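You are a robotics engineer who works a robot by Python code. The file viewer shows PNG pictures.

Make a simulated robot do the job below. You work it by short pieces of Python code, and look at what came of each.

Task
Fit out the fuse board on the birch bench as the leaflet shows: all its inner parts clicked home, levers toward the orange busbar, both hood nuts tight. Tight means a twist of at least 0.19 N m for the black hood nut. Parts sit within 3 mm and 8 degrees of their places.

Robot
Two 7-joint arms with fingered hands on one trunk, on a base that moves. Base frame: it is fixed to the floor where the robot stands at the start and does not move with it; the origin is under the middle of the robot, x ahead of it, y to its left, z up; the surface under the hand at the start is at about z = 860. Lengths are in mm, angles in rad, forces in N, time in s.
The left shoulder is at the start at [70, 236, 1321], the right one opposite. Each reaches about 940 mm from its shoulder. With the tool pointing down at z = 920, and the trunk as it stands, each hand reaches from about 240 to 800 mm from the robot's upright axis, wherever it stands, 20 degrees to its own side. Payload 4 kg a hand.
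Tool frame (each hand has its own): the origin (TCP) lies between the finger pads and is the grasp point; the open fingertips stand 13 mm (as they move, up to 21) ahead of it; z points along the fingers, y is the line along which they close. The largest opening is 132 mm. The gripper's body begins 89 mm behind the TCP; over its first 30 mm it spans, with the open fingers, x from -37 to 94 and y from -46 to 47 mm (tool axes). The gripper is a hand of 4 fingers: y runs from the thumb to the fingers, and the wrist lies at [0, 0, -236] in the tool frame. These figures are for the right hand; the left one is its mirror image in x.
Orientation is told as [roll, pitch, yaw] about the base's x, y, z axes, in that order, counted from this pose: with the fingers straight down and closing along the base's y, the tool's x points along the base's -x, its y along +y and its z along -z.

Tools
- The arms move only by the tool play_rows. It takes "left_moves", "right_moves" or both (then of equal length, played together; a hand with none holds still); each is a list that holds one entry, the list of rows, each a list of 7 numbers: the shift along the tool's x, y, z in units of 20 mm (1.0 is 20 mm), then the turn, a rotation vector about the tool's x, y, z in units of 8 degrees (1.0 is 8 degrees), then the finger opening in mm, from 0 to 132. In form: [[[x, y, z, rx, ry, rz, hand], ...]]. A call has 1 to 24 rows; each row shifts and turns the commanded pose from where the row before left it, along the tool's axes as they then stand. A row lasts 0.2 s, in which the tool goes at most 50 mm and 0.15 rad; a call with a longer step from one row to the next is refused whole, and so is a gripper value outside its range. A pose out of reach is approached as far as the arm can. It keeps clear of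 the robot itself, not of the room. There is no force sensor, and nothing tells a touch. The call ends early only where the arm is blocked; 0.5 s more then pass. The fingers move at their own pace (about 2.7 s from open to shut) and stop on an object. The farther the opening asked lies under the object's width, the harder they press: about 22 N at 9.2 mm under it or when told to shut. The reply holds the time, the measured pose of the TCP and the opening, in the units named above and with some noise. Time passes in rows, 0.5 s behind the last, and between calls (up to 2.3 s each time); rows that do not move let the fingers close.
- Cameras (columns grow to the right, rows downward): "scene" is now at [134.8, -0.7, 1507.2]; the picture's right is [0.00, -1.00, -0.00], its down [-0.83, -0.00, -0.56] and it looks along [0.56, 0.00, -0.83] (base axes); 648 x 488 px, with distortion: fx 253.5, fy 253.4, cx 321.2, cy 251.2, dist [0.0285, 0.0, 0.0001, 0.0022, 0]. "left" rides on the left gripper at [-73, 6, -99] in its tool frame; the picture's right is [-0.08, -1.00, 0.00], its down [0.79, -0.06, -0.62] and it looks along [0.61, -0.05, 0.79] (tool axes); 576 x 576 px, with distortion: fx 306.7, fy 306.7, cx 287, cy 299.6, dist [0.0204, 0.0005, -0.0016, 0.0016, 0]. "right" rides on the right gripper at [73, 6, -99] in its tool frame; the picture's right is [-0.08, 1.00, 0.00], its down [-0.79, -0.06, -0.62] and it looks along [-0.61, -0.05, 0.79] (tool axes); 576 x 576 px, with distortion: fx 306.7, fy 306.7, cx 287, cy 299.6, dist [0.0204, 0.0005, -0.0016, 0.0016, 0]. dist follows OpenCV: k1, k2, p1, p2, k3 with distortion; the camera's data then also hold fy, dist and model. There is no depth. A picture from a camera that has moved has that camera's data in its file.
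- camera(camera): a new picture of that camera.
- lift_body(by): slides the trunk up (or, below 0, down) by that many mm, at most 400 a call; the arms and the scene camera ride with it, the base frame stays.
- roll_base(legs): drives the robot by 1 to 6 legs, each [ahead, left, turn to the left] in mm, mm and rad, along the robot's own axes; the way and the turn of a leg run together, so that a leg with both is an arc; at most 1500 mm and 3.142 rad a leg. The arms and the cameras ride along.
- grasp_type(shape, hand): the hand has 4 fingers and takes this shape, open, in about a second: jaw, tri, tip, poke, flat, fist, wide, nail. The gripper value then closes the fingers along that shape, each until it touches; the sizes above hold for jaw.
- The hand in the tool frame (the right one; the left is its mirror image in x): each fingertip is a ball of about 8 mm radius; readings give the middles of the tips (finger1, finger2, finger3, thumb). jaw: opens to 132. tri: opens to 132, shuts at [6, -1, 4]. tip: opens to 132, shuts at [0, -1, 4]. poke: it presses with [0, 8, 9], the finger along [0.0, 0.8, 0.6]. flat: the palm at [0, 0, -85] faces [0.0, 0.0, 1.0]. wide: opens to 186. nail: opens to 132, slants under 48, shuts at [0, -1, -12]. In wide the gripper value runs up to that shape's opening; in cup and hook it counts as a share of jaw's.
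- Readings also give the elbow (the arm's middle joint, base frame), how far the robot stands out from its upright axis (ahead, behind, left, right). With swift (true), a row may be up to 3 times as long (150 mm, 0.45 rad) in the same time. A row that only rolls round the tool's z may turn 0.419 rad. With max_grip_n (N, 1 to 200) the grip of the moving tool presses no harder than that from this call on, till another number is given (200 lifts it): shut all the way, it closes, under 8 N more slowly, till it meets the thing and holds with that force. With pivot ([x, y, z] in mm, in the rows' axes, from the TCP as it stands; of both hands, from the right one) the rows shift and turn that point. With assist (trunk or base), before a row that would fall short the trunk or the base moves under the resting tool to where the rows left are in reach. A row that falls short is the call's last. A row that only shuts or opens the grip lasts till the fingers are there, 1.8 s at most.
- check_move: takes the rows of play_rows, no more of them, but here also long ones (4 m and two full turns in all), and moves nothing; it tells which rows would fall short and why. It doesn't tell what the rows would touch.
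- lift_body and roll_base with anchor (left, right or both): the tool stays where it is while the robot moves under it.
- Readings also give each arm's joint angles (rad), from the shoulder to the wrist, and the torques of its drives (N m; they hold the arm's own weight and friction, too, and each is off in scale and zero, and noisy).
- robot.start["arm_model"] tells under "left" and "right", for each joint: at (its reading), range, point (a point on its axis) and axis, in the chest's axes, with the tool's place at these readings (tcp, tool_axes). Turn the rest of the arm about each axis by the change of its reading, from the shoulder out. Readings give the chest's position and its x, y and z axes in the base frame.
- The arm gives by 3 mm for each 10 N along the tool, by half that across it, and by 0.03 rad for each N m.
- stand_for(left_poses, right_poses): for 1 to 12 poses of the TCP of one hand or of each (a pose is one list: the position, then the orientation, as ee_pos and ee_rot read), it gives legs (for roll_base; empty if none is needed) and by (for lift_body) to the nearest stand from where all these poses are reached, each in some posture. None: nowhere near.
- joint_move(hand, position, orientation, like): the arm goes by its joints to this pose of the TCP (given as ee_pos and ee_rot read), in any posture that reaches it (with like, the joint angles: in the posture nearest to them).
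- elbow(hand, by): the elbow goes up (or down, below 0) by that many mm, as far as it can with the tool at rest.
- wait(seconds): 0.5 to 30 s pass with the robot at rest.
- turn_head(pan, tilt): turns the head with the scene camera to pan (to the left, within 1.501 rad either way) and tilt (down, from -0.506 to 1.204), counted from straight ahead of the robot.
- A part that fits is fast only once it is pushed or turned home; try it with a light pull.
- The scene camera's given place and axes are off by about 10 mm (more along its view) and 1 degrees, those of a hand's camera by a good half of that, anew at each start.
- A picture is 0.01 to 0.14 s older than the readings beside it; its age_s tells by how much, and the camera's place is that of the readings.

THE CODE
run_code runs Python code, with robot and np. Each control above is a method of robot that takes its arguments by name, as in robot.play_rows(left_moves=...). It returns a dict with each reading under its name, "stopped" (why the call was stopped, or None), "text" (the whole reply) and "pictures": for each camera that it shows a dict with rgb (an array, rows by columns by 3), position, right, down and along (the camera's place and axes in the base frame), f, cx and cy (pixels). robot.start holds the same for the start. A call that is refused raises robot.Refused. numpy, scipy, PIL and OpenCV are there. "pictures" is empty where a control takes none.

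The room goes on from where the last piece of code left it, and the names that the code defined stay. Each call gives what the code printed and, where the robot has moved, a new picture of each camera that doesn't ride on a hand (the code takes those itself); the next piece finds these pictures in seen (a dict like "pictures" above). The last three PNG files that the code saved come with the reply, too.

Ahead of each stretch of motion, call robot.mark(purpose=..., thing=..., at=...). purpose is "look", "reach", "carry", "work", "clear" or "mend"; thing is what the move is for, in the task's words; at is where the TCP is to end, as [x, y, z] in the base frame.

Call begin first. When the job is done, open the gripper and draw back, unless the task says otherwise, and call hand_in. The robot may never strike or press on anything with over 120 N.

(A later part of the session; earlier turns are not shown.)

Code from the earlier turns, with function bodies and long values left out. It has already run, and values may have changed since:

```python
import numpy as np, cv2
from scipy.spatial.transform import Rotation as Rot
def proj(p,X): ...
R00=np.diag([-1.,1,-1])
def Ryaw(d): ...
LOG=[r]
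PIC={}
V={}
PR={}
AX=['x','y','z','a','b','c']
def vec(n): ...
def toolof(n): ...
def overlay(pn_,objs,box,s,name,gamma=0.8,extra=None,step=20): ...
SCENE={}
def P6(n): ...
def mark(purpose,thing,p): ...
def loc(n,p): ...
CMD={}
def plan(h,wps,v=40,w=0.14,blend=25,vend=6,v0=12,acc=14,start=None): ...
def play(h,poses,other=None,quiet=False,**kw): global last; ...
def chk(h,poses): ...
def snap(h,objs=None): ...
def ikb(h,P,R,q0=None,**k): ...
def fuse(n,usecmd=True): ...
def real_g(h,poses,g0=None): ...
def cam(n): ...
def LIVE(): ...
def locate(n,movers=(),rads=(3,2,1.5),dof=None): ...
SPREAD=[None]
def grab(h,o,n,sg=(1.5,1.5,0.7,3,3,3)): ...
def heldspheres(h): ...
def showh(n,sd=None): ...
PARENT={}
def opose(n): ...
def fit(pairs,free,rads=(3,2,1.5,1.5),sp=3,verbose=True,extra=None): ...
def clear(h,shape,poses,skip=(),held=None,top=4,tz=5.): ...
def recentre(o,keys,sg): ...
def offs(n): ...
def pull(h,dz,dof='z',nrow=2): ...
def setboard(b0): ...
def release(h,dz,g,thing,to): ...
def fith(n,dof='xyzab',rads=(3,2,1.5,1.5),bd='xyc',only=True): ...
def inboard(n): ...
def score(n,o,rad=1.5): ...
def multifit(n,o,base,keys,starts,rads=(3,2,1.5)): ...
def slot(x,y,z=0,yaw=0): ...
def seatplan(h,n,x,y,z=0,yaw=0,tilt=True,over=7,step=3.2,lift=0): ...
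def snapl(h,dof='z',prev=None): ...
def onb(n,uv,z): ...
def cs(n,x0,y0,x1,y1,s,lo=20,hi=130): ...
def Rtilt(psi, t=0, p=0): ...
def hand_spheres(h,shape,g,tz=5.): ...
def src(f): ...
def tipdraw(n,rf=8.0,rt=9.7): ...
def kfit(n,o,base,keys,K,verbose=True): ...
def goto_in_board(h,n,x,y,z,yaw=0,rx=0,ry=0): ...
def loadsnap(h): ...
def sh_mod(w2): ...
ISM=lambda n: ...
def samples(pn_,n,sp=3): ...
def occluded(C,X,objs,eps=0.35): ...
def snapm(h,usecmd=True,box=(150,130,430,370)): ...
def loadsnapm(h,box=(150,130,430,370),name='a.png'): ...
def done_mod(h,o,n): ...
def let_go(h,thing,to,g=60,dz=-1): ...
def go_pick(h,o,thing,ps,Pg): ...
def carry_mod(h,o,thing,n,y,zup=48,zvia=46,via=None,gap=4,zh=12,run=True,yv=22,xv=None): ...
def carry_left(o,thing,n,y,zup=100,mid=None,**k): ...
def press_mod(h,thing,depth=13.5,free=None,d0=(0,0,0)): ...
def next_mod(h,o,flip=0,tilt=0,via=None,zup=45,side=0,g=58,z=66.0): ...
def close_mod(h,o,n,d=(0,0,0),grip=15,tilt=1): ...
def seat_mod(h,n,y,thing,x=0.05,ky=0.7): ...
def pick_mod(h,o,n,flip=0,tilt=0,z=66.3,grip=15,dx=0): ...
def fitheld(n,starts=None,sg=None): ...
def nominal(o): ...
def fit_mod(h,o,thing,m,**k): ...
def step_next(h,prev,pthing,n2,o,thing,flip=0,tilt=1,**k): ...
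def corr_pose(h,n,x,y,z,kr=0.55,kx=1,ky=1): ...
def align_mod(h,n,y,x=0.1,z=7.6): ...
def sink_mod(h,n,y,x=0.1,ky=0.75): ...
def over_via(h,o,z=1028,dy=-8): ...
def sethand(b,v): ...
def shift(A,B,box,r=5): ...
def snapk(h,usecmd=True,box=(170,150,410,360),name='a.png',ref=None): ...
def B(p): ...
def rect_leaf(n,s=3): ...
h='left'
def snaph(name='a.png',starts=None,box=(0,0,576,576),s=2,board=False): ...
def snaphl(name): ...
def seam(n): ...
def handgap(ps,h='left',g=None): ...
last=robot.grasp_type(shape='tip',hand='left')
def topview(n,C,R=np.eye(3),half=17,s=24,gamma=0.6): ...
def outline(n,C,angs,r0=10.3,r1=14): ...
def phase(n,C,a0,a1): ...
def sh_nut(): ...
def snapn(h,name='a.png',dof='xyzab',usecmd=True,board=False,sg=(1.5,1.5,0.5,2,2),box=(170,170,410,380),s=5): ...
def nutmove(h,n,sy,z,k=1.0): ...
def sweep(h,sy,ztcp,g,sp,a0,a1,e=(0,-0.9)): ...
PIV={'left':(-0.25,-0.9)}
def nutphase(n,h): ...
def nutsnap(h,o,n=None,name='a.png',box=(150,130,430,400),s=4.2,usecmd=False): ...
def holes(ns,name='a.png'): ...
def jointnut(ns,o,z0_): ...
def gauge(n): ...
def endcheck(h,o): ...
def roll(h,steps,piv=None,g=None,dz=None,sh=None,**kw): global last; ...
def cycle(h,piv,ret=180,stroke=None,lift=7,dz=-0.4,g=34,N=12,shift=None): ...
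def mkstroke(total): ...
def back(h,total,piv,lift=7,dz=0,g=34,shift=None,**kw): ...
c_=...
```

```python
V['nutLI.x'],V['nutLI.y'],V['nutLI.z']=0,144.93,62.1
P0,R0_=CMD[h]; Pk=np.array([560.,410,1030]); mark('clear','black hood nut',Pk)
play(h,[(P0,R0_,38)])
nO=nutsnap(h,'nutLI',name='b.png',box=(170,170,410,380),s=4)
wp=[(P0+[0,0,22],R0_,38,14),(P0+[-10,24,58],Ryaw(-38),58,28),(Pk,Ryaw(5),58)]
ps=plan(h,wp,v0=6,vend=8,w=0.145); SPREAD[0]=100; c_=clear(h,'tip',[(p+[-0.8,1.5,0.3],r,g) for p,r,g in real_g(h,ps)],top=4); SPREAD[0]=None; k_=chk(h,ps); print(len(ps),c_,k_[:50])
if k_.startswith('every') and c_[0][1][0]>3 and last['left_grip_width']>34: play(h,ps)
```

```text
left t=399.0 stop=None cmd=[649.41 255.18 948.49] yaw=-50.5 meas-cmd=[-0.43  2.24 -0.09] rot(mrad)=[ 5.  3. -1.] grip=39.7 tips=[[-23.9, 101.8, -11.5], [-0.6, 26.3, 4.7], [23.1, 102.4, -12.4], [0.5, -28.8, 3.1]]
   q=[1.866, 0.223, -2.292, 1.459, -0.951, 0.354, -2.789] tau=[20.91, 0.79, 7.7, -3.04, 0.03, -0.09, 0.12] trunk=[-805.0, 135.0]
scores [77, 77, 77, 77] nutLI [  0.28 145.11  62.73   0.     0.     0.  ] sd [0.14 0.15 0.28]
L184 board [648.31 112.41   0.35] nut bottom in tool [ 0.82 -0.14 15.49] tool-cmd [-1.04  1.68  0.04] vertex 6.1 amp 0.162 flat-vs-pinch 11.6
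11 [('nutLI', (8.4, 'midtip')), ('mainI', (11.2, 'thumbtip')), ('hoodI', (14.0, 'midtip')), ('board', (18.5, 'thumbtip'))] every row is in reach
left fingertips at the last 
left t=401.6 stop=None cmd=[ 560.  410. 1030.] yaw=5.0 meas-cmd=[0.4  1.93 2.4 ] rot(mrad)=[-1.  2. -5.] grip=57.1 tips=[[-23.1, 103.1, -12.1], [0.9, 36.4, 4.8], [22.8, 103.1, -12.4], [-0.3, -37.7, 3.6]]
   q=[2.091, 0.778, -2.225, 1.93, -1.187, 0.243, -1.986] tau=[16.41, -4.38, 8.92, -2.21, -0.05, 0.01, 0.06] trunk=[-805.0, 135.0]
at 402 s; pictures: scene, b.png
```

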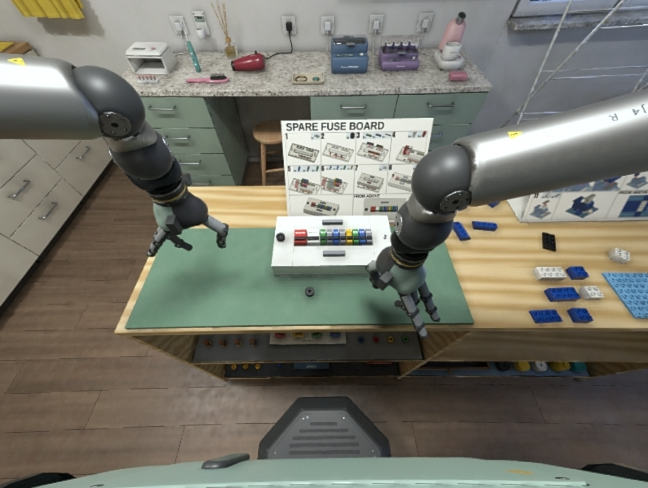

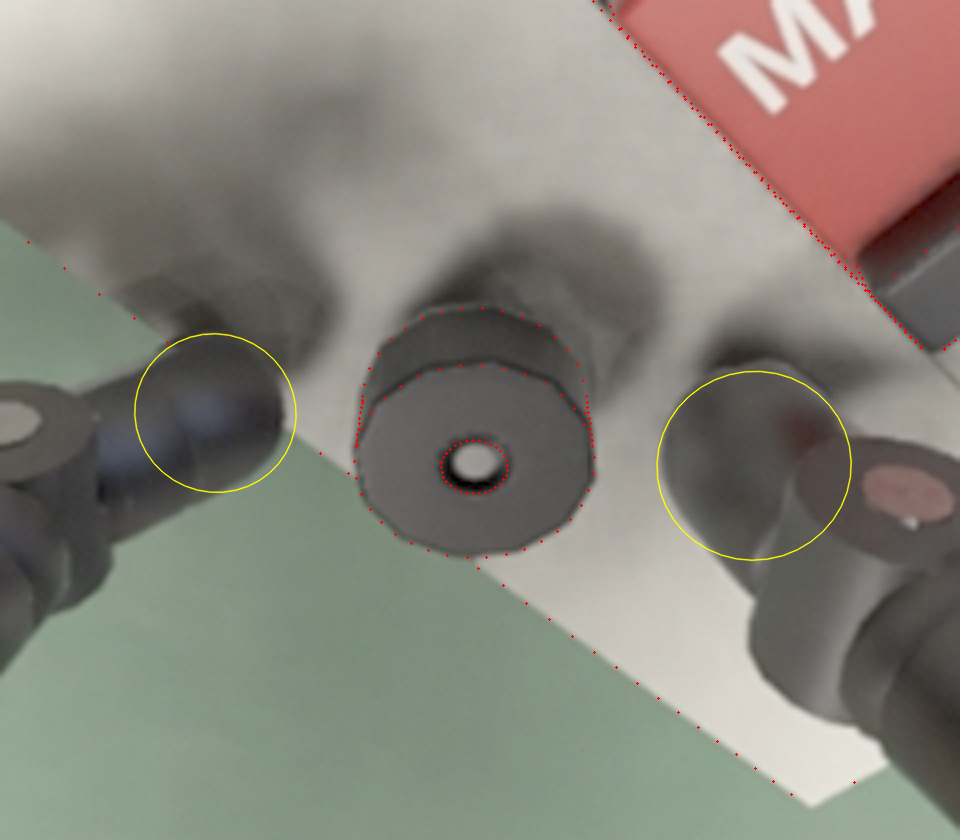

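```python
h='right'
for n_ in ('L162','L153'):
    pass
recentre('nutA','xy',(2,2)); SCENE['L162']=[a for a in SCENE['L162']]
fit([('L162','nutA')],['nutA.x','nutA.y'],rads=(3,2,1.5),verbose=False); C=loc('nutA',[0,0,15.0]); az=np.degrees(np.arctan2(*(cam('L162')['position']-C)[[1,0]])); print(vec('nutA'),phase('L162',C,az+80,az+280))
nR=snap(h,LIVE()); fuse(nR); recentre('nutA','xy',(2,2)); locate(nR,['nutA'],dof=lambda o:[o+'.x',o+'.y'])
C=loc('nutA',[0,0,15.0]); az=np.degrees(np.arctan2(*(cam(nR)['position']-C)[[1,0]])); print(phase(nR,C,az+80,az+280))
Ps=loc('board',[0,-144.93,74.49]); print(Ps)
for psi in (235,229,220,180,90,49,45): print(psi,ikb(h,Ps+[0,0,10],Ryaw(psi))[:2])
for psi in (150,165,180): print(psi,ikb(h,loc('nutA',[0,0,16]),Ryaw(psi))[:2])
for z_,g_,sp_ in ((78.5,22,77),(78.5,34,100),(85,34,100)): sweep('right',-1,z_,g_,sp_,225,45)
```

```text
[511.49 175.32   0.     0.     0.     0.  ] {'r': np.float64(12.22), 'dx': np.float64(-0.07), 'dy': np.float64(0.04), 'amp': np.float64(0.144), 'vertex': np.float64(20.4)}
R185 tool [456.55  -1.1  986.28] tool-cmd [-1.45 -1.1   1.28] rot mrad [ 1.  -0.4  4.5] noise [ 0.08 -0.18  0.34 -0.56  1.39  1.59]
   nutA [510.76 176.13   0.     0.     0.     0.  ] sd [0.24 0.76]
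{'r': np.float64(12.41), 'dx': np.float64(-0.14), 'dy': np.float64(-0.16), 'amp': np.float64(0.098), 'vertex': np.float64(20.8)}
[649.21 -32.52 944.8 ]
235 (array([ 1.9 ,  0.36, -2.33,  1.51, -0.94,  0.34, -2.95]), np.float64(7.195802084636491e-13))
229 (array([ 1.87,  0.39, -2.27,  1.5 , -1.  ,  0.31, -2.88]), np.float64(1.6077746776921858e-13))
220 (array([ 1.83,  0.41, -2.2 ,  1.49, -1.06,  0.27, -2.76]), np.float64(2.799213746640164e-13))
180 (array([ 1.74,  0.45, -2.05,  1.46, -1.19,  0.2 , -2.12]), np.float64(4.889855783314162e-13))
90 (array([ 1.73,  0.46, -2.02,  1.46, -1.21,  0.18, -0.56]), np.float64(4.98798976161204e-13))
49 (array([ 1.73,  0.46, -2.02,  1.46, -1.21,  0.18,  0.15]), np.float64(4.831690603168681e-13))
45 (array([ 1.73,  0.46, -2.02,  1.46, -1.21,  0.18,  0.22]), np.float64(2.604892696897332e-13))
150 (array([ 1.58,  0.05, -1.98,  1.62, -1.16, -0.01, -1.05]), np.float64(4.43961293735052e-13))
165 (array([ 1.58,  0.05, -1.98,  1.62, -1.16, -0.01, -1.31]), np.float64(3.113442275577916e-13))
180 (array([ 1.58,  0.05, -1.99,  1.62, -1.15, -0.01, -1.57]), np.float64(5.961788066145752e-13))
78.5 22 225:10 215:6 205:4 195:3 185:3 175:5 165:6 155:7 145:9 135:12 125:15 115:19 105:23 95:27 85:28 75:23 65:18 55:12 45:7
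78.5 34 225:8 215:3 205:0 195:-1 185:-1 175:0 165:1 155:3 145:5 135:8 125:12 115:17 105:22 95:27 85:28 75:23 65:17 55:11 45:6
85 34 225:9 215:6 205:3 195:2 185:2 175:3 165:4 155:6 145:8 135:11 125:14 115:18 105:22 95:27 85:28 75:23 65:18 55:13 45:8
at 402 s; pictures: none, as the robot has not moved
```

```python
V['nutA.x'],V['nutA.y']=511.3,175.5
Pn=loc('nutA',[0,0,16.4]); Rn=Ryaw(185.6); dPr=np.array([-1.2,-0.7,1.5]); Ph=Pn-dPr+[0,0,20]
wp=[(np.array([496,135,965.]),Ryaw(172),40,36),(Ph+[-1,-3,24],Rn,40,24),(Ph,Rn,40,11)]
ps=plan(h,wp,v0=9,vend=4,w=0.145); SPREAD[0]=102; c_=clear(h,'tip',[(p+dPr,r,g) for p,r,g in real_g(h,ps)]+[(Pn,Rn,38)],top=5,skip=('mat',)); SPREAD[0]=None; k_=chk(h,ps); print(len(ps),c_,handgap(ps,h),k_[:50])
if k_.startswith('every') and c_[0][1][0]>4 and c_[1][1][0]>12:
    mark('reach','second black hood nut',Pn); play(h,ps,max_grip_n=10)
    nR=snap(h,LIVE()); fuse(nR); recentre('nutA','xy',(2,2)); locate(nR,['nutA'],rads=(4,3,2,1.5),dof=lambda o:[o+'.x',o+'.y'])
    C=loc('nutA',[0,0,15.0]); az=np.degrees(np.arctan2(*(cam(nR)['position']-C)[[1,0]])); print(phase(nR,C,az+80,az+280))
    overlay(nR,SCENE[nR],(130,110,450,390),3.5,'a.png',step=0,gamma=0.6,extra=tipdraw(nR))
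```

```text
12 [('nutA', (7.0, 'midtip')), ('hoodI', (9.4, 'outtip')), ('board', (11.2, 'outtip')), ('capP1', (31.2, 'out0')), ('capP2', (32.7, 'outtip'))] 122 every row is in reach
right fingertips at the last
at 402 s; pictures: scene
```

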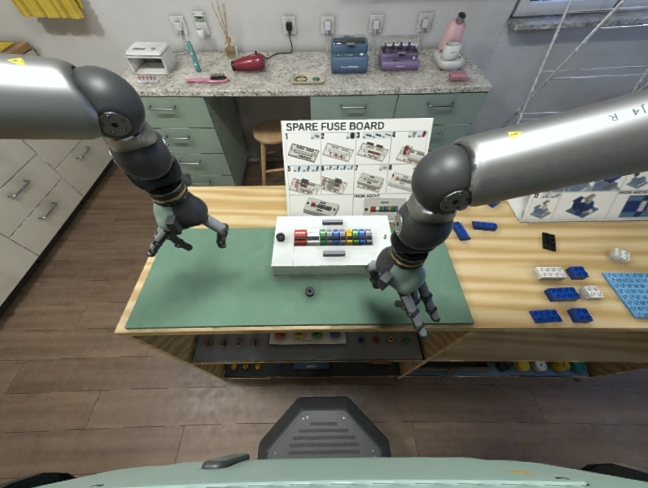

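```python
Rn=Ryaw(155.6)
wp=[(np.array([496,135,962.]),Ryaw(150),40,36),(Ph+[-1,-3,24],Rn,40,24),(Ph,Rn,40,11)]
ps=plan(h,wp,v0=9,vend=4,w=0.145); SPREAD[0]=102; c_=clear(h,'tip',[(p+dPr,r,g) for p,r,g in real_g(h,ps)]+[(Pn,Rn,38)],top=5,skip=('mat',)); SPREAD[0]=None; k_=chk(h,ps); print(len(ps),c_,handgap(ps,h),k_[:50])
if k_.startswith('every') and c_[0][1][0]>4 and c_[1][1][0]>12:
    mark('reach','second black hood nut',Pn); play(h,ps,max_grip_n=10)
    nR=snap(h,LIVE()); fuse(nR); recentre('nutA','xy',(2,2)); locate(nR,['nutA'],rads=(4,3,2,1.5),dof=lambda o:[o+'.x',o+'.y'])
    C=loc('nutA',[0,0,15.0]); az=np.degrees(np.arctan2(*(cam(nR)['position']-C)[[1,0]])); print(phase(nR,C,az+80,az+280))
    overlay(nR,SCENE[nR],(130,110,450,390),3.5,'a.png',step=0,gamma=0.6,extra=tipdraw(nR))
```

```text
10 [('nutA', (7.0, 'midtip')), ('hoodI', (16.2, 'thumb2')), ('board', (25.8, 'thumb0')), ('capP0', (40.0, 'thumb0')), ('rcdI', (41.8, 'cam'))] 125 every row is in reach
right fingertips at the last
right t=404.0 stop=None cmd=[512.5  176.2  905.21] yaw=155.6 meas-cmd=[-2.35 -0.64  0.79] rot(mrad)=[ 4. -2.  2.] grip=39.2 tips=[[23.5, 103.5, -12.5], [-0.5, 28.1, 5.5], [-23.2, 103.2, -12.2], [-0.3, -30.4, 3.5]]
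   q=[1.689, 0.037, -2.058, 1.689, -1.075, 0.059, -1.07] tau=[15.72, 1.21, 4.93, -0.88, -0.01, -0.26, -0.06] trunk=[-805.0, 135.0]
R186 tool [510.82 175.67 905.54] tool-cmd [-1.68 -0.53  0.33] rot mrad [ 3.7 -0.2  3.1] noise [-0.2  -0.08 -0.3  -0.08 -0.02  0.05]
   nutA [512.55 176.4    0.     0.     0.     0.  ] sd [0.36 0.23]
{'r': np.float64(12.08), 'dx': np.float64(-0.08), 'dy': np.float64(-0.02), 'amp': np.float64(0.155), 'vertex': np.float64(20.4)}
at 404 s; pictures: scene, a.png
```

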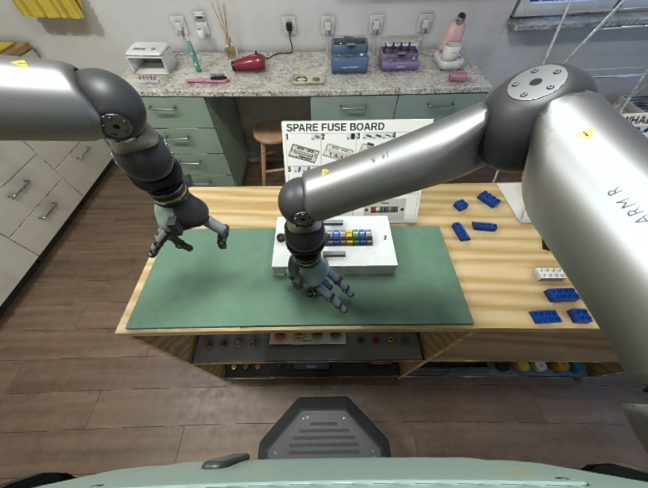

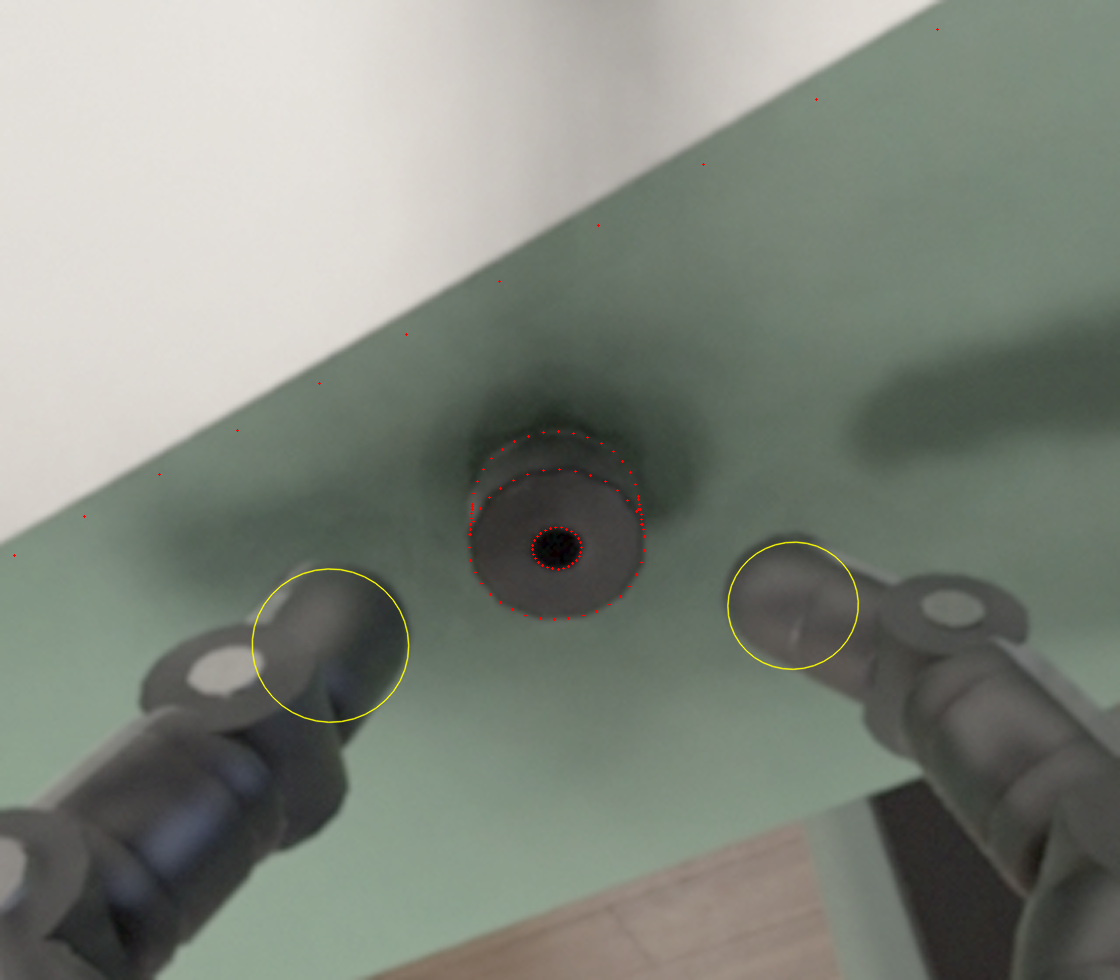

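```python
V['nutA.x'],V['nutA.y']=511.4,175.4; recentre('nutA','xy',(0.7,0.7))
for a,s in zip(AX,(1.5,1.5,1.2,1.5,1.5,1.5)): PR[f'{nR}.{a}']=(0,s)
V[f'{nR}.x']=-1.2; V[f'{nR}.y']=-0.8
locate(nR,['nutA'],rads=(6,4,3,2,1.5),dof=lambda o:[o+'.x',o+'.y'])
R_,t_=toolof(nR); P0,R0_=CMD[h]; tgt=loc('nutA',[0,0,16.6])-R_@[0,-0.7,0]; d=tgt-t_; d[2]=min(max(d[2],-20.6),-19.0); print(d)
ps=plan(h,[(P0+d+[0,0,8],R0_,36,9),(P0+d,R0_,36,6)],v0=5,vend=3); play(h,ps)
nR=snap(h,LIVE()); fuse(nR); V[f'{nR}.x']=-1.0; V[f'{nR}.y']=-0.6
for a,s in zip(AX,(1.5,1.5,1.2,1.5,1.5,1.5)): PR[f'{nR}.{a}']=(0,s)
recentre('nutA','xy',(0.5,0.5)); locate(nR,['nutA'],rads=(6,4,3,2,1.5),dof=lambda o:[o+'.x',o+'.y'])
R_,t_=toolof(nR); print('nut bottom in tool',R_.T@(loc('nutA',[0,0,0])-t_))
overlay(nR,SCENE[nR],(130,110,450,390),3.5,'a.png',step=0,gamma=0.6,extra=tipdraw(nR))
```

```text
R186 tool [509.4  175.   905.71] tool-cmd [-3.1 -1.2  0.5] rot mrad [ 3.4 -0.3  2.6] noise [-1.65 -0.75 -0.12 -0.38 -0.09 -0.43]
   nutA [511.   175.79   0.     0.     0.     0.  ] sd [0.22 0.25]
[  1.32   0.15 -19.  ]
right t=405.0 stop=None cmd=[513.82 176.35 886.21] yaw=155.6 meas-cmd=[-3.3   0.68  0.49] rot(mrad)=[4. 0. 2.] grip=36.8 tips=[[22.8, 102.2, -10.7], [0.2, 26.1, 5.2], [-22.9, 101.7, -11.9], [-0.1, -27.2, 3.4]]
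   q=[1.655, 0.023, -2.08, 1.655, -1.054, 0.038, -1.087] tau=[15.63, 0.43, 4.83, -0.9, -0.07, -0.29, -0.1] trunk=[-805.0, 135.0]
R187 tool [510.07 176.05 886.51] tool-cmd [-3.75 -0.3   0.29] rot mrad [ 4.4 -0.3  2.1] noise [-1.95 -0.42 -0.1  -0.26  0.33 -0.82]
   nutA [511.36 175.75   0.     0.     0.     0.  ] sd [0.19 0.21]
nut bottom in tool [ 1.32 -0.19 16.19]
at 405 s; pictures: scene, a.png
```

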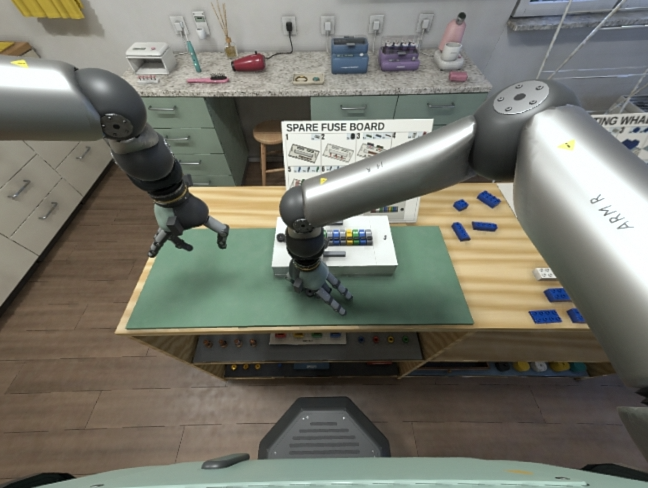

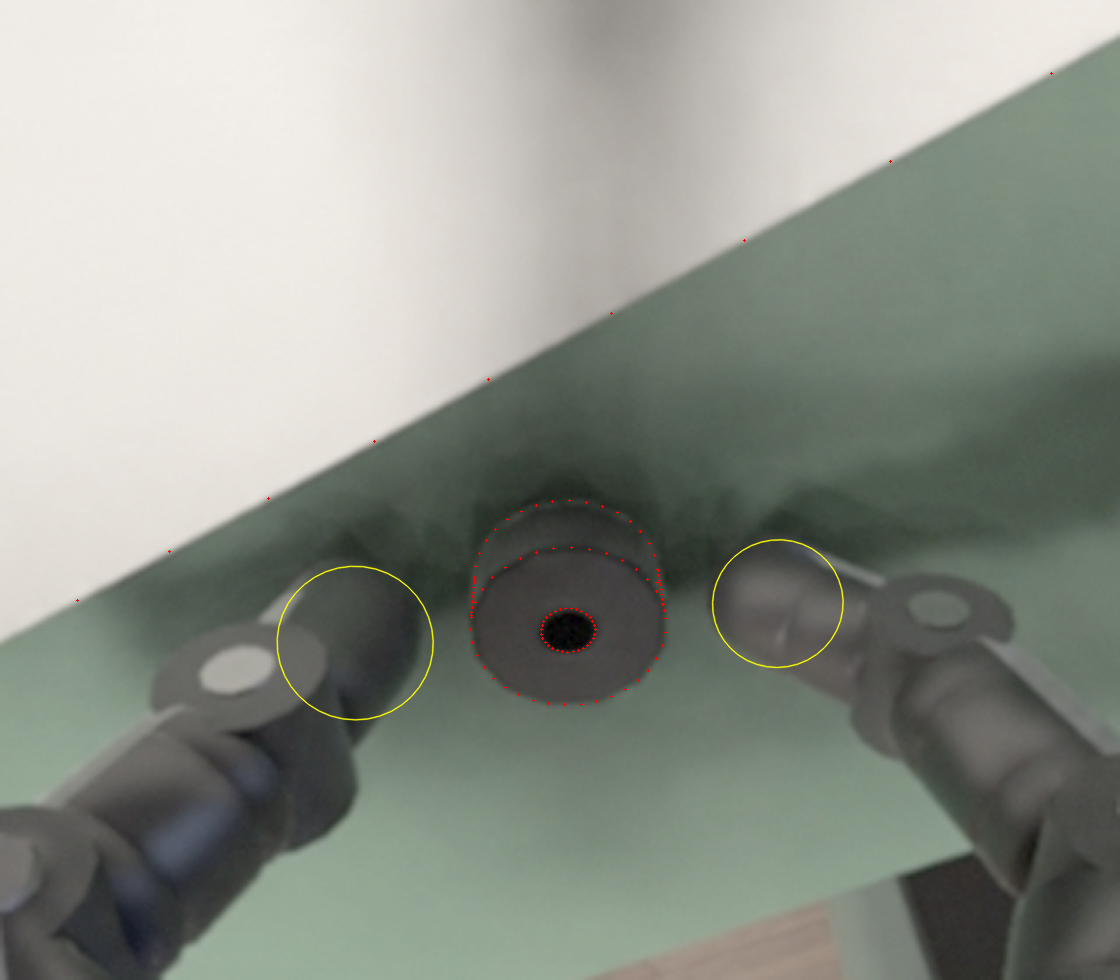

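```python
grab(h,'nutA',nR,sg=(1.5,2.5,0.7,3,3,0.01))
P0,R0_=CMD[h]; P1=P0+R0_@[1.0,0,0]
play(h,[(P1,R0_,0),(P1,R0_,0),(P1,R0_,0)],max_grip_n=10)
nN=snapn(h,sg=(1.2,1.5,0.5,1,1)); print(opose('nutAh@'+nN)[1])
```

```text
nutAh [  -1.32   -0.19  -16.19   -0.25    0.02 -155.72]
right t=406.1 stop=None cmd=[514.73 175.94 886.21] yaw=155.6 meas-cmd=[-2.28  0.98  1.59] rot(mrad)=[ 4. -2.  2.] grip=18.8 tips=[[23.4, 100.6, -11.0], [0.0, 19.9, 6.1], [-23.4, 100.8, -11.2], [-0.8, -19.0, 3.5]]
   q=[1.656, 0.023, -2.08, 1.651, -1.054, 0.04, -1.089] tau=[16.04, 0.21, 4.95, -0.78, -0.15, -0.05, -0.06] trunk=[-805.0, 135.0]
scores [53, 53, 53, 53, 53, 53] nutAh [  -0.69    0.43  -15.99   -0.46   -0.25 -155.72] sd [0.35 0.18 0.38 0.79 0.66]
R188 tool-cmd [-1.84  0.59  1.47] rot mrad [ 4.1 -1.1  2.7] noise [0. 0. 0. 0. 0. 0.]
  in hand [  -0.69    0.43  -15.99   -0.46   -0.25 -155.72] sd [0.35 0.18 0.38 0.79 0.66 0.  ] | in board [-134.55   64.34    1.38] [-0.22 -0.31 -0.32]
[513.37 175.92 871.69]
at 406 s; pictures: scene, a.png
```

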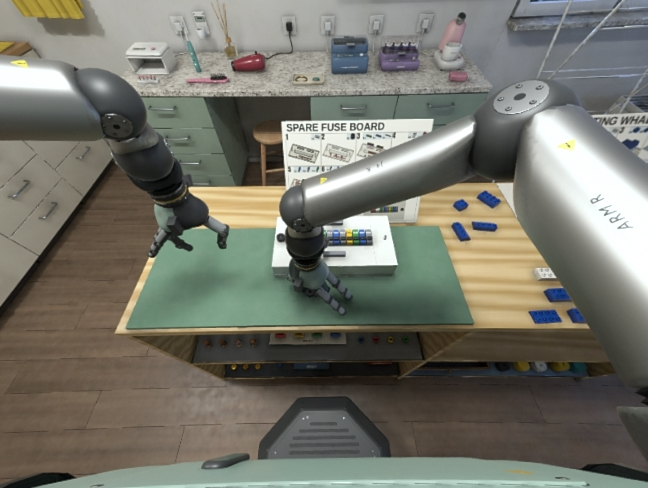

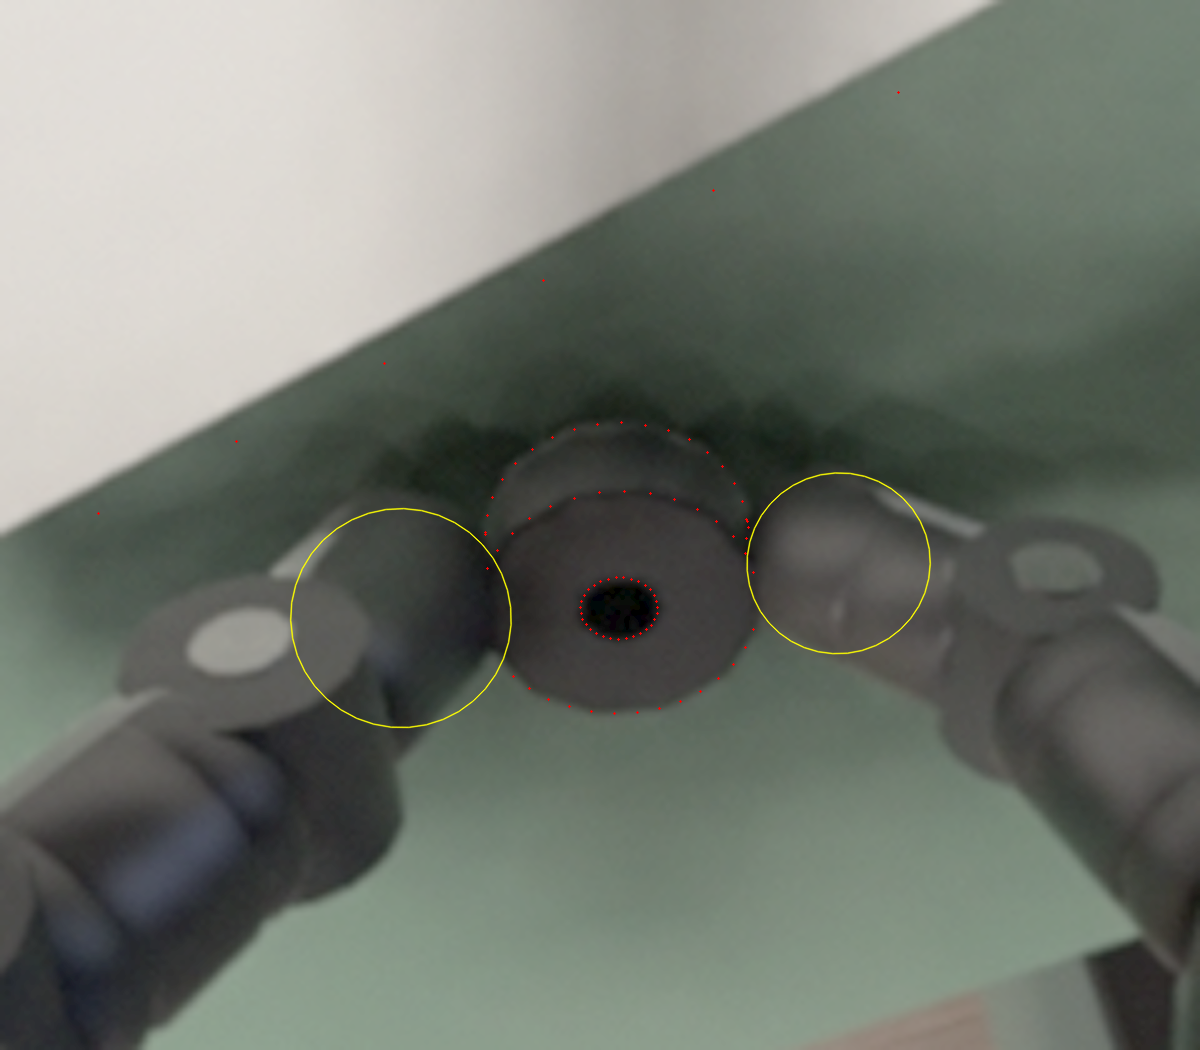

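```python
Ps=loc('board',[0,-144.93,74.49]); Rs_=Ryaw(228); dPr=np.array([-1.5,-0.3,1.4]); Ph=Ps+[0,0,16+20]-Rs_@R00.T@np.r_[vec('nutAh')[:2],0]-dPr; P0,R0_=CMD[h]
wp=[(P0+[-0.5,0,18],R0_,0,11),(P0+[-3,-14,72],Ryaw(162),0,28),(np.array([565,70,996.]),Ryaw(196),0,36),(Ph+[-5,6,13],Rs_,0,26),(Ph,Rs_,0,10)]
ps=plan(h,wp,v0=5,vend=4,w=0.145); hs=heldspheres(h); cc=[]
for s_ in (100,77):
    SPREAD[0]=s_; cc.append(clear(h,'tip',[(p+dPr,r,22) for p,r,g in ps],held=hs,top=4,skip=('mat',))); print(len(ps),cc[-1])
SPREAD[0]=None; k_=chk(h,ps); print(k_[:60])
if k_.startswith('every') and min(c[0][1][0] for c in cc)>12:
    mark('carry','second black hood nut',Ps+[0,0,8]); play(h,ps)
    nN=snapn(h,board=True,sg=(1.0,1.0,0.7,1.5,1.5),box=(150,130,430,400),s=4.2)
```

```text
17 [('hoodI', (16.5, 'thumb2')), ('board', (20.0, 'held')), ('gr2I', (23.7, 'thumbtip')), ('blu1I', (28.7, 'held'))]
17 [('hoodI', (16.5, 'thumb2')), ('board', (20.0, 'held')), ('gr2I', (23.7, 'thumbtip')), ('blu1I', (28.7, 'held'))]
every row is in reach
right fingertips at the last pose, as 
right t=409.9 stop=None cmd=[649.92 -32.44 979.4 ] yaw=-132.0 meas-cmd=[-1.65  0.27  2.2 ] rot(mrad)=[-4. -4.  5.] grip=19.8 tips=[[22.9, 80.5, 3.2], [0.9, 18.7, 4.3], [-23.8, 77.8, 3.7], [-0.7, -17.8, 3.0]]
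   q=[1.963, 0.38, -2.332, 1.571, -0.962, 0.354, -2.812] tau=[17.82, -0.04, 4.32, -3.01, 0.03, -0.29, -0.04] trunk=[-805.0, 135.0]
board [648.29 112.23   0.     0.     0.     0.25]
scores [49, 49, 49, 49, 49, 48] nutAh [  -0.18    0.36  -16.17   -0.05   -0.01 -155.72] sd [0.41 0.2  0.45 0.82 0.75]
R189 tool-cmd [-1.18 -0.35  2.61] rot mrad [-3.6 -4.6  4.3] noise [ 0.    0.02  0.94  0.07 -1.86  0.01]
  in hand [  -0.18    0.36  -16.17   -0.05   -0.01 -155.72] sd [0.41 0.2  0.45 0.82 0.75 0.  ] | in board [   0.29 -145.19   95.53] [-0.37  0.11 72.28]
at 410 s; pictures: scene, a.png
```

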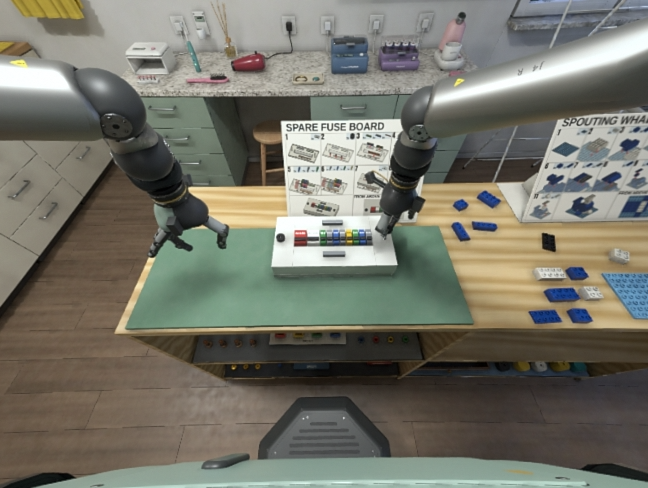

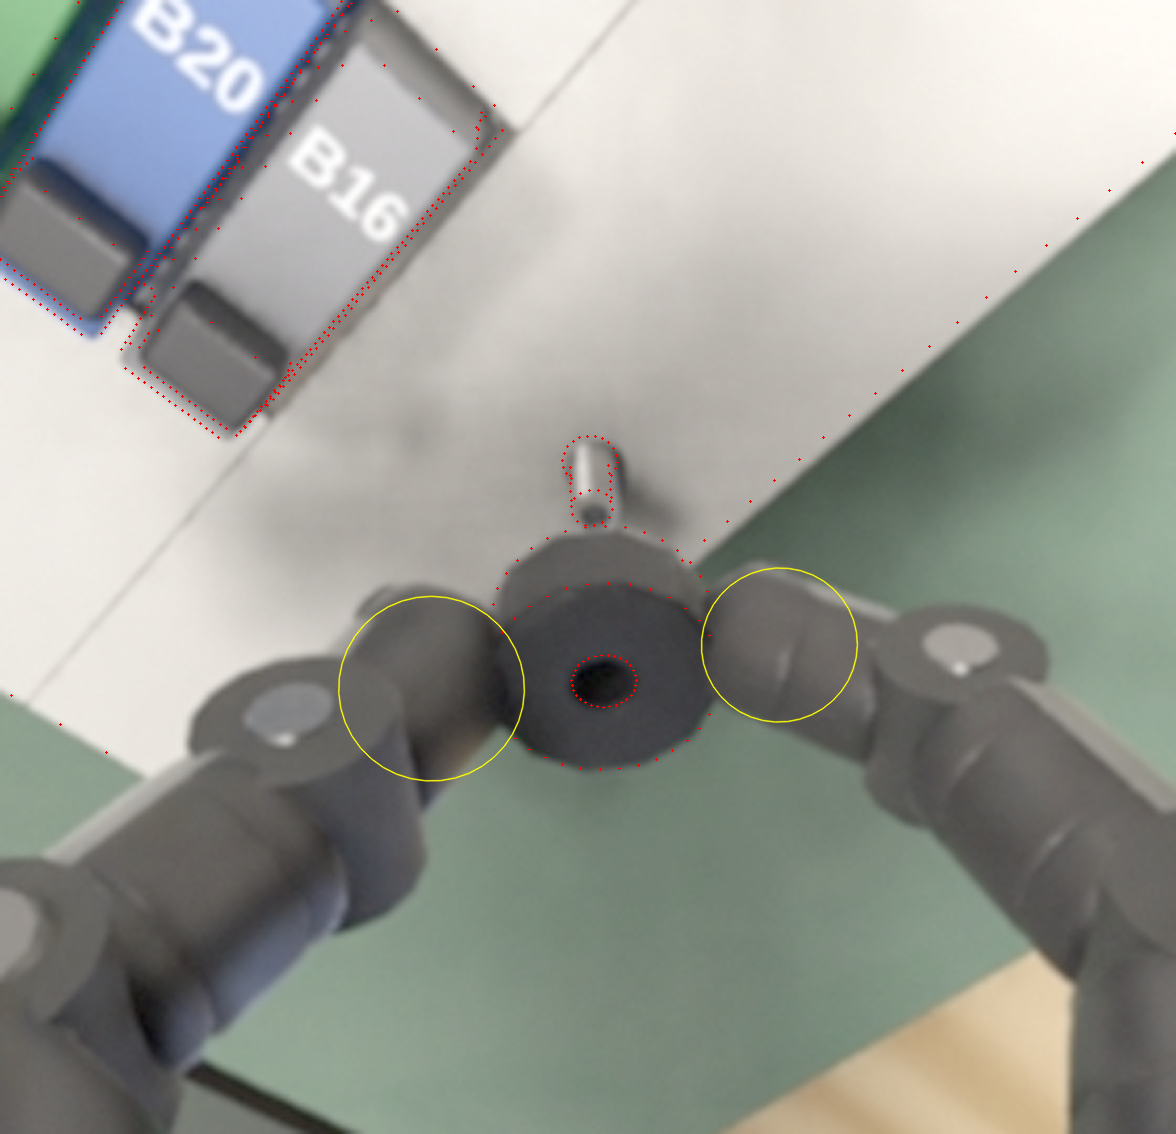

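```python
def reboard(n,hood=True,skip=()):
    objs=[a for a in SCENE[n] if (a=='board' or a in PARENT) and a not in skip and a not in('capP0','capP1','capP2','gbarI','busI','bbarI')]
    ks=P6(n)+['board.x','board.y','board.c']+(['hoodI.x','hoodI.y','hoodI.c'] if hood else []); v0={k:V[k] for k in ks}; recentre('board','xyc',(2,2,0.5)); recentre('hoodI','xyc',(0.6,0.6,0.2)); res=[]
    for dx,dy in [(0,0),(0,-1.2),(0,1.2),(1.2,0),(-1.2,0),(-1,-1),(1,-1),(1,1),(-1,1)]:
        V.update(v0); V['board.x']+=dx; V['board.y']+=dy
        fit([(n,a) for a in objs],ks,rads=(4,3,2,1.5),verbose=False); res.append((sum(score(n,a) for a in objs),{k:V[k] for k in ks}))
    print([round(r[0]) for r in res]); V.update(max(res,key=lambda r:r[0])[1]); print('board',vec('board'),'hood',vec('hoodI'),'noise',vec(n))
reboard(nN); showh(nN); overlay(nN,SCENE[nN],(150,130,430,400),4.2,'a.png',step=0,gamma=0.6)
overlay(nN,[],(270,220,315,265),20,'b.png',step=5,gamma=0.9,extra=[(proj(cam(nN),np.array([loc('board',[2.55*np.cos(a),-144.93+2.55*np.sin(a),z]) for a in np.linspace(0,6.3,30)])),(255,0,0)) for z in (62,74.49)])
```

```text
[495, 494, 435, 463, 495, 495, 495, 435, 435]
board [648.24 112.15   0.     0.     0.     0.34] hood [-0.03 -1.94 20.95  0.    0.   -0.09] noise [ 0.01  0.01  0.76 -0.03 -1.22 -0.04]
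R189 tool-cmd [-1.25 -0.37  2.47] rot mrad [-3.7 -4.   4.3] noise [ 0.01  0.01  0.76 -0.03 -1.22 -0.04]
  in hand [  -0.18    0.36  -16.17   -0.05   -0.01 -155.72] sd  | in board [   0.03 -145.13   95.39] [-0.34  0.12 72.19]
at 410 s; pictures: a.png, b.png
```

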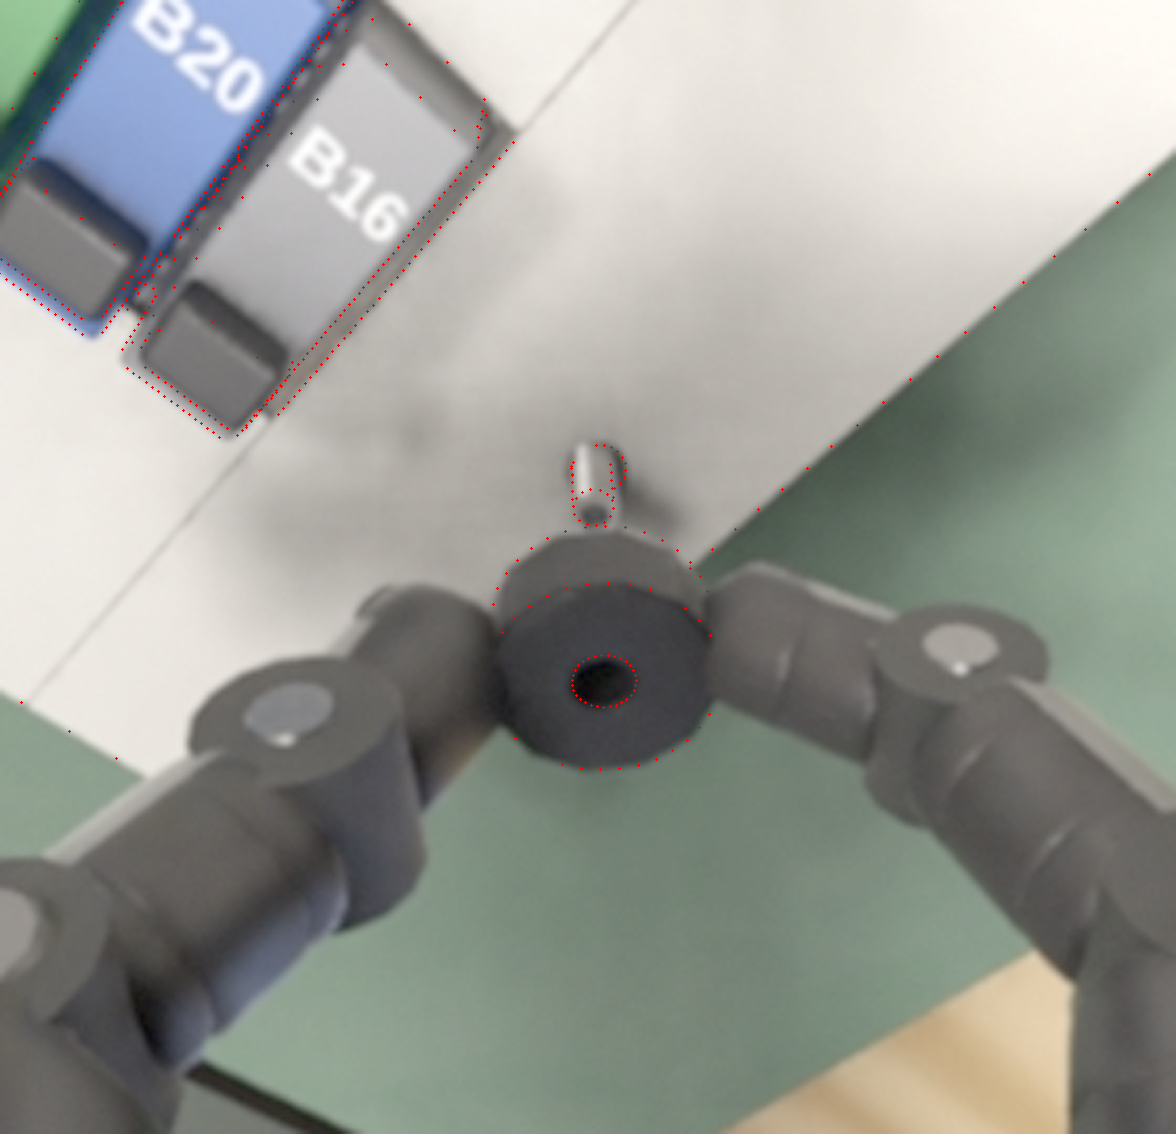

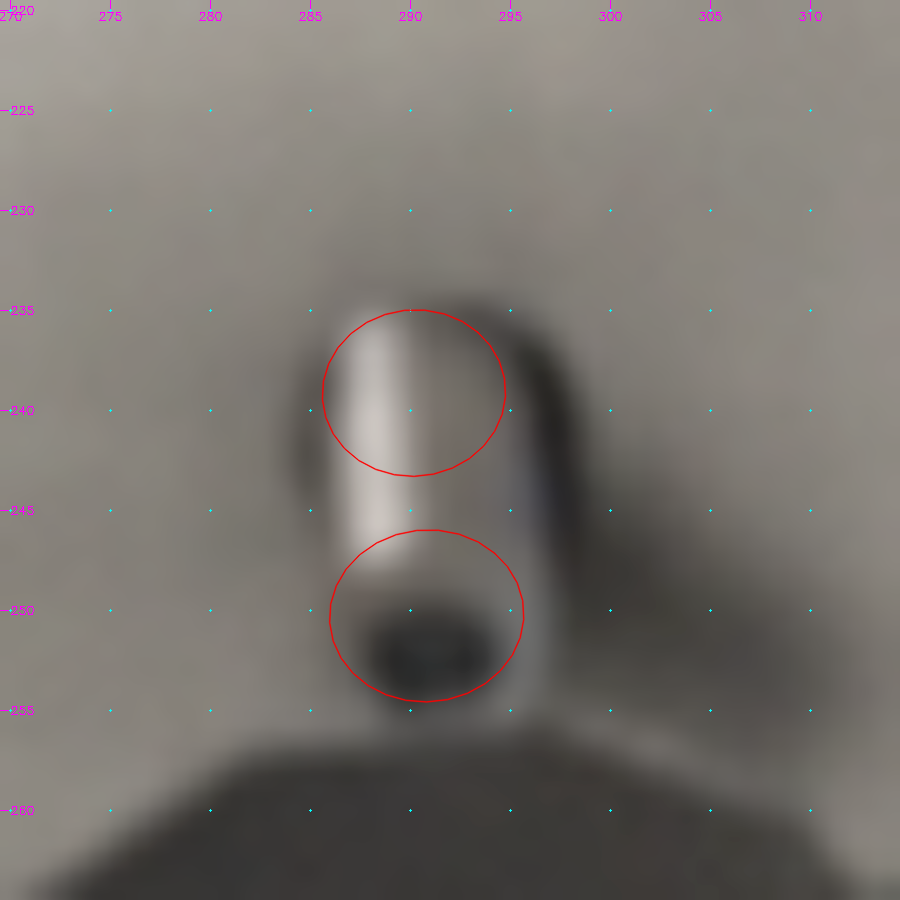

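```python
P0,R0_=CMD[h]; d=np.array([0.1,-0.1,79.0-95.39])
play(h,[(P0+d*k,R0_,0) for k in (0.2,0.5,0.78,0.94,1)])
nN=snapn(h,board=True,sg=(0.3,0.3,0.3,0.6,0.6),box=(150,130,430,400),s=4.2)
```

```text
right t=411.2 stop=None cmd=[650.02 -32.54 963.01] yaw=-132.0 meas-cmd=[-3.13 -0.91  0.79] rot(mrad)=[ 1. -1.  1.] grip=19.8 tips=[[22.9, 80.5, 3.2], [0.9, 18.7, 4.3], [-23.8, 77.8, 3.7], [-0.7, -17.8, 3.0]]
   q=[1.929, 0.377, -2.339, 1.555, -0.942, 0.337, -2.815] tau=[18.01, -0.9, 4.47, -2.74, 0.01, -0.32, -0.02] trunk=[-805.0, 135.0]
board [648.4  112.27   0.     0.     0.     0.31]
scores [46, 46, 46, 46, 46, 46] nutAh [  -0.12    0.37  -16.23    0.07    0.05 -155.72] sd [0.19 0.13 0.23 0.47 0.48]
R190 tool-cmd [-1.47 -0.39  1.45] rot mrad [-0.3 -1.8  2.3] noise [-0.02 -0.01  0.71 -0.36 -1.69  0.01]
  in hand [  -0.12    0.37  -16.23    0.07    0.05 -155.72] sd [0.19 0.13 0.23 0.47 0.48 0.  ] | in board [  -0.24 -145.36   77.93] [-0.03  0.03 72.11]
at 411 s; pictures: scene, a.png
```

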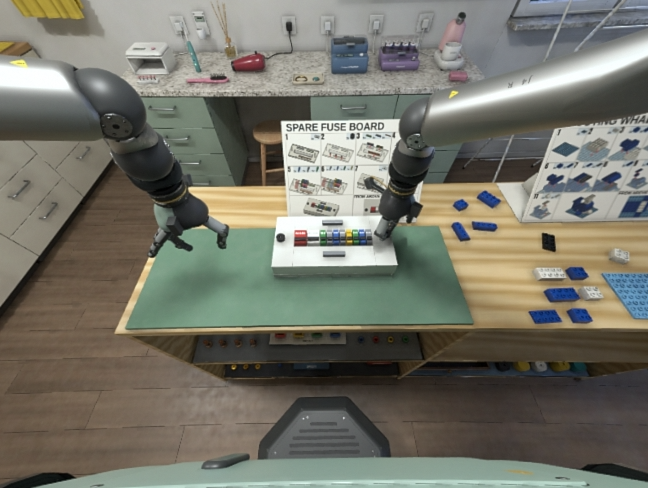

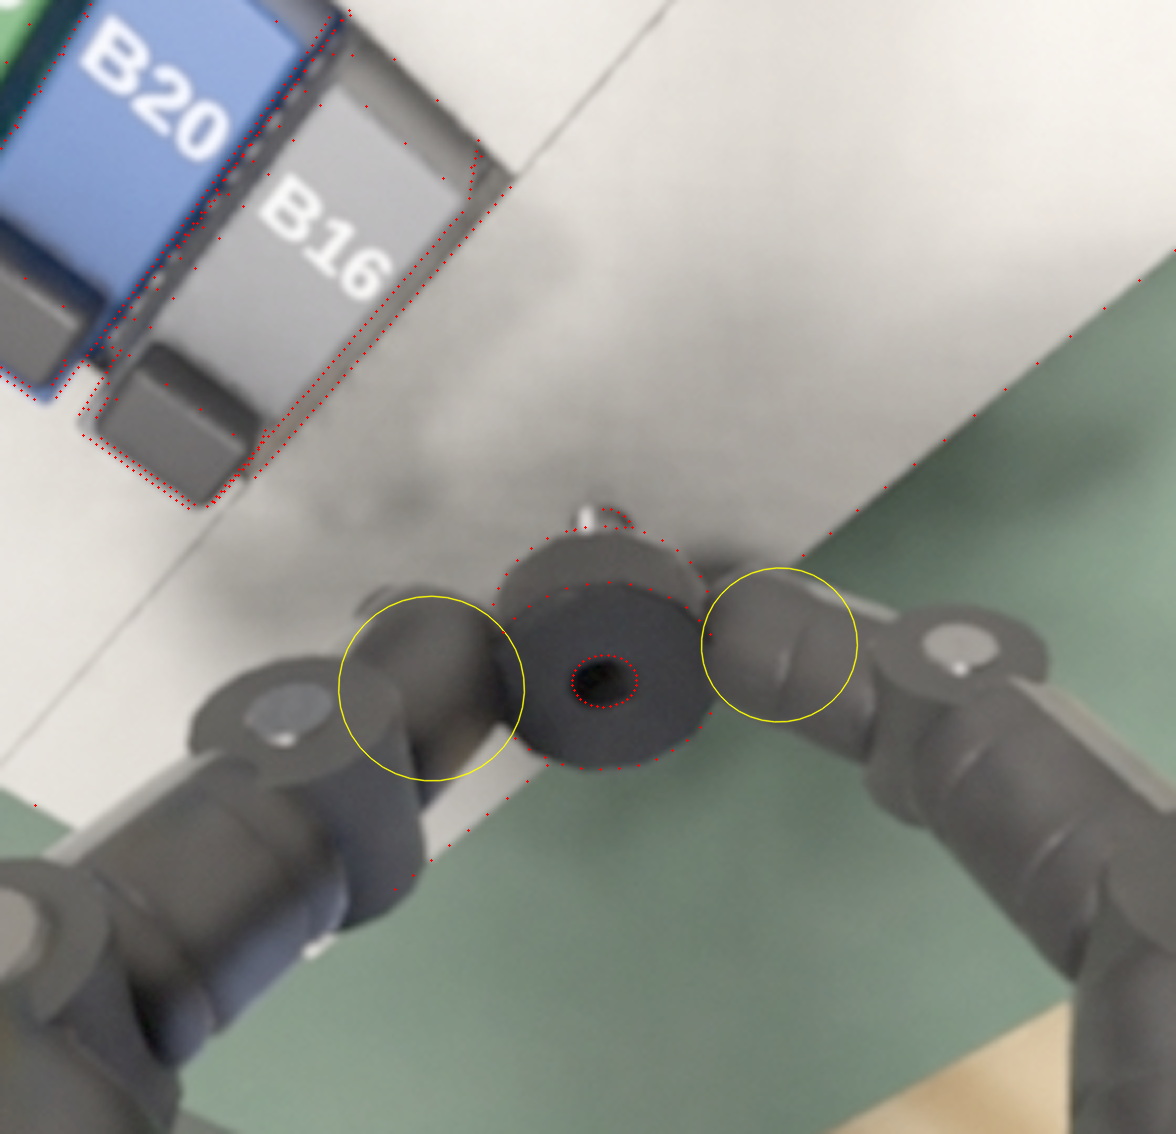

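```python
P0,R0_=CMD[h]; d=np.array([0.35,0.2,-13.6])
play(h,[(P0+d*[min(1,4*k),min(1,4*k),k],R0_,0) for k in (0.1,0.27,0.48,0.69,0.87,1)])
nN=snapn(h,board=True,usecmd=False,sg=(0.5,0.5,0.5,1.5,1.5),box=(150,130,430,400),s=4.2)
```

```text
right t=412.6 stop=None cmd=[650.37 -32.34 949.41] yaw=-132.0 meas-cmd=[-2.19  0.46  4.09] rot(mrad)=[ 0. -3.  2.] grip=19.9 tips=[[22.9, 80.5, 3.2], [0.9, 18.7, 4.3], [-23.8, 77.8, 3.7], [-0.7, -17.8, 3.0]]
   q=[1.904, 0.37, -2.342, 1.539, -0.929, 0.323, -2.819] tau=[15.73, -0.29, 3.69, -1.91, -0.13, -0.03, -0.06] trunk=[-805.0, 135.0]
board [647.29 112.36   0.     0.     0.     0.29]
scores [40, 37, 41, 40, 37, 41] nutAh [   0.35    0.26  -16.29   -0.97   -1.5  -155.72] sd [0.3  0.22 0.34 1.11 0.96]
R191 tool-cmd [-1.96  0.22  3.92] rot mrad [-0.8 -4.2  2.6] noise [ 0.12 -0.01 -0.11 -0.7  -2.17 -0.04]
  in hand [   0.35    0.26  -16.29   -0.97   -1.5  -155.72] sd [0.3  0.22 0.34 1.11 0.96 0.  ] | in board [   0.4  -144.94   66.73] [-1.21 -1.53 72.14]
at 413 s; pictures: scene, a.png
```

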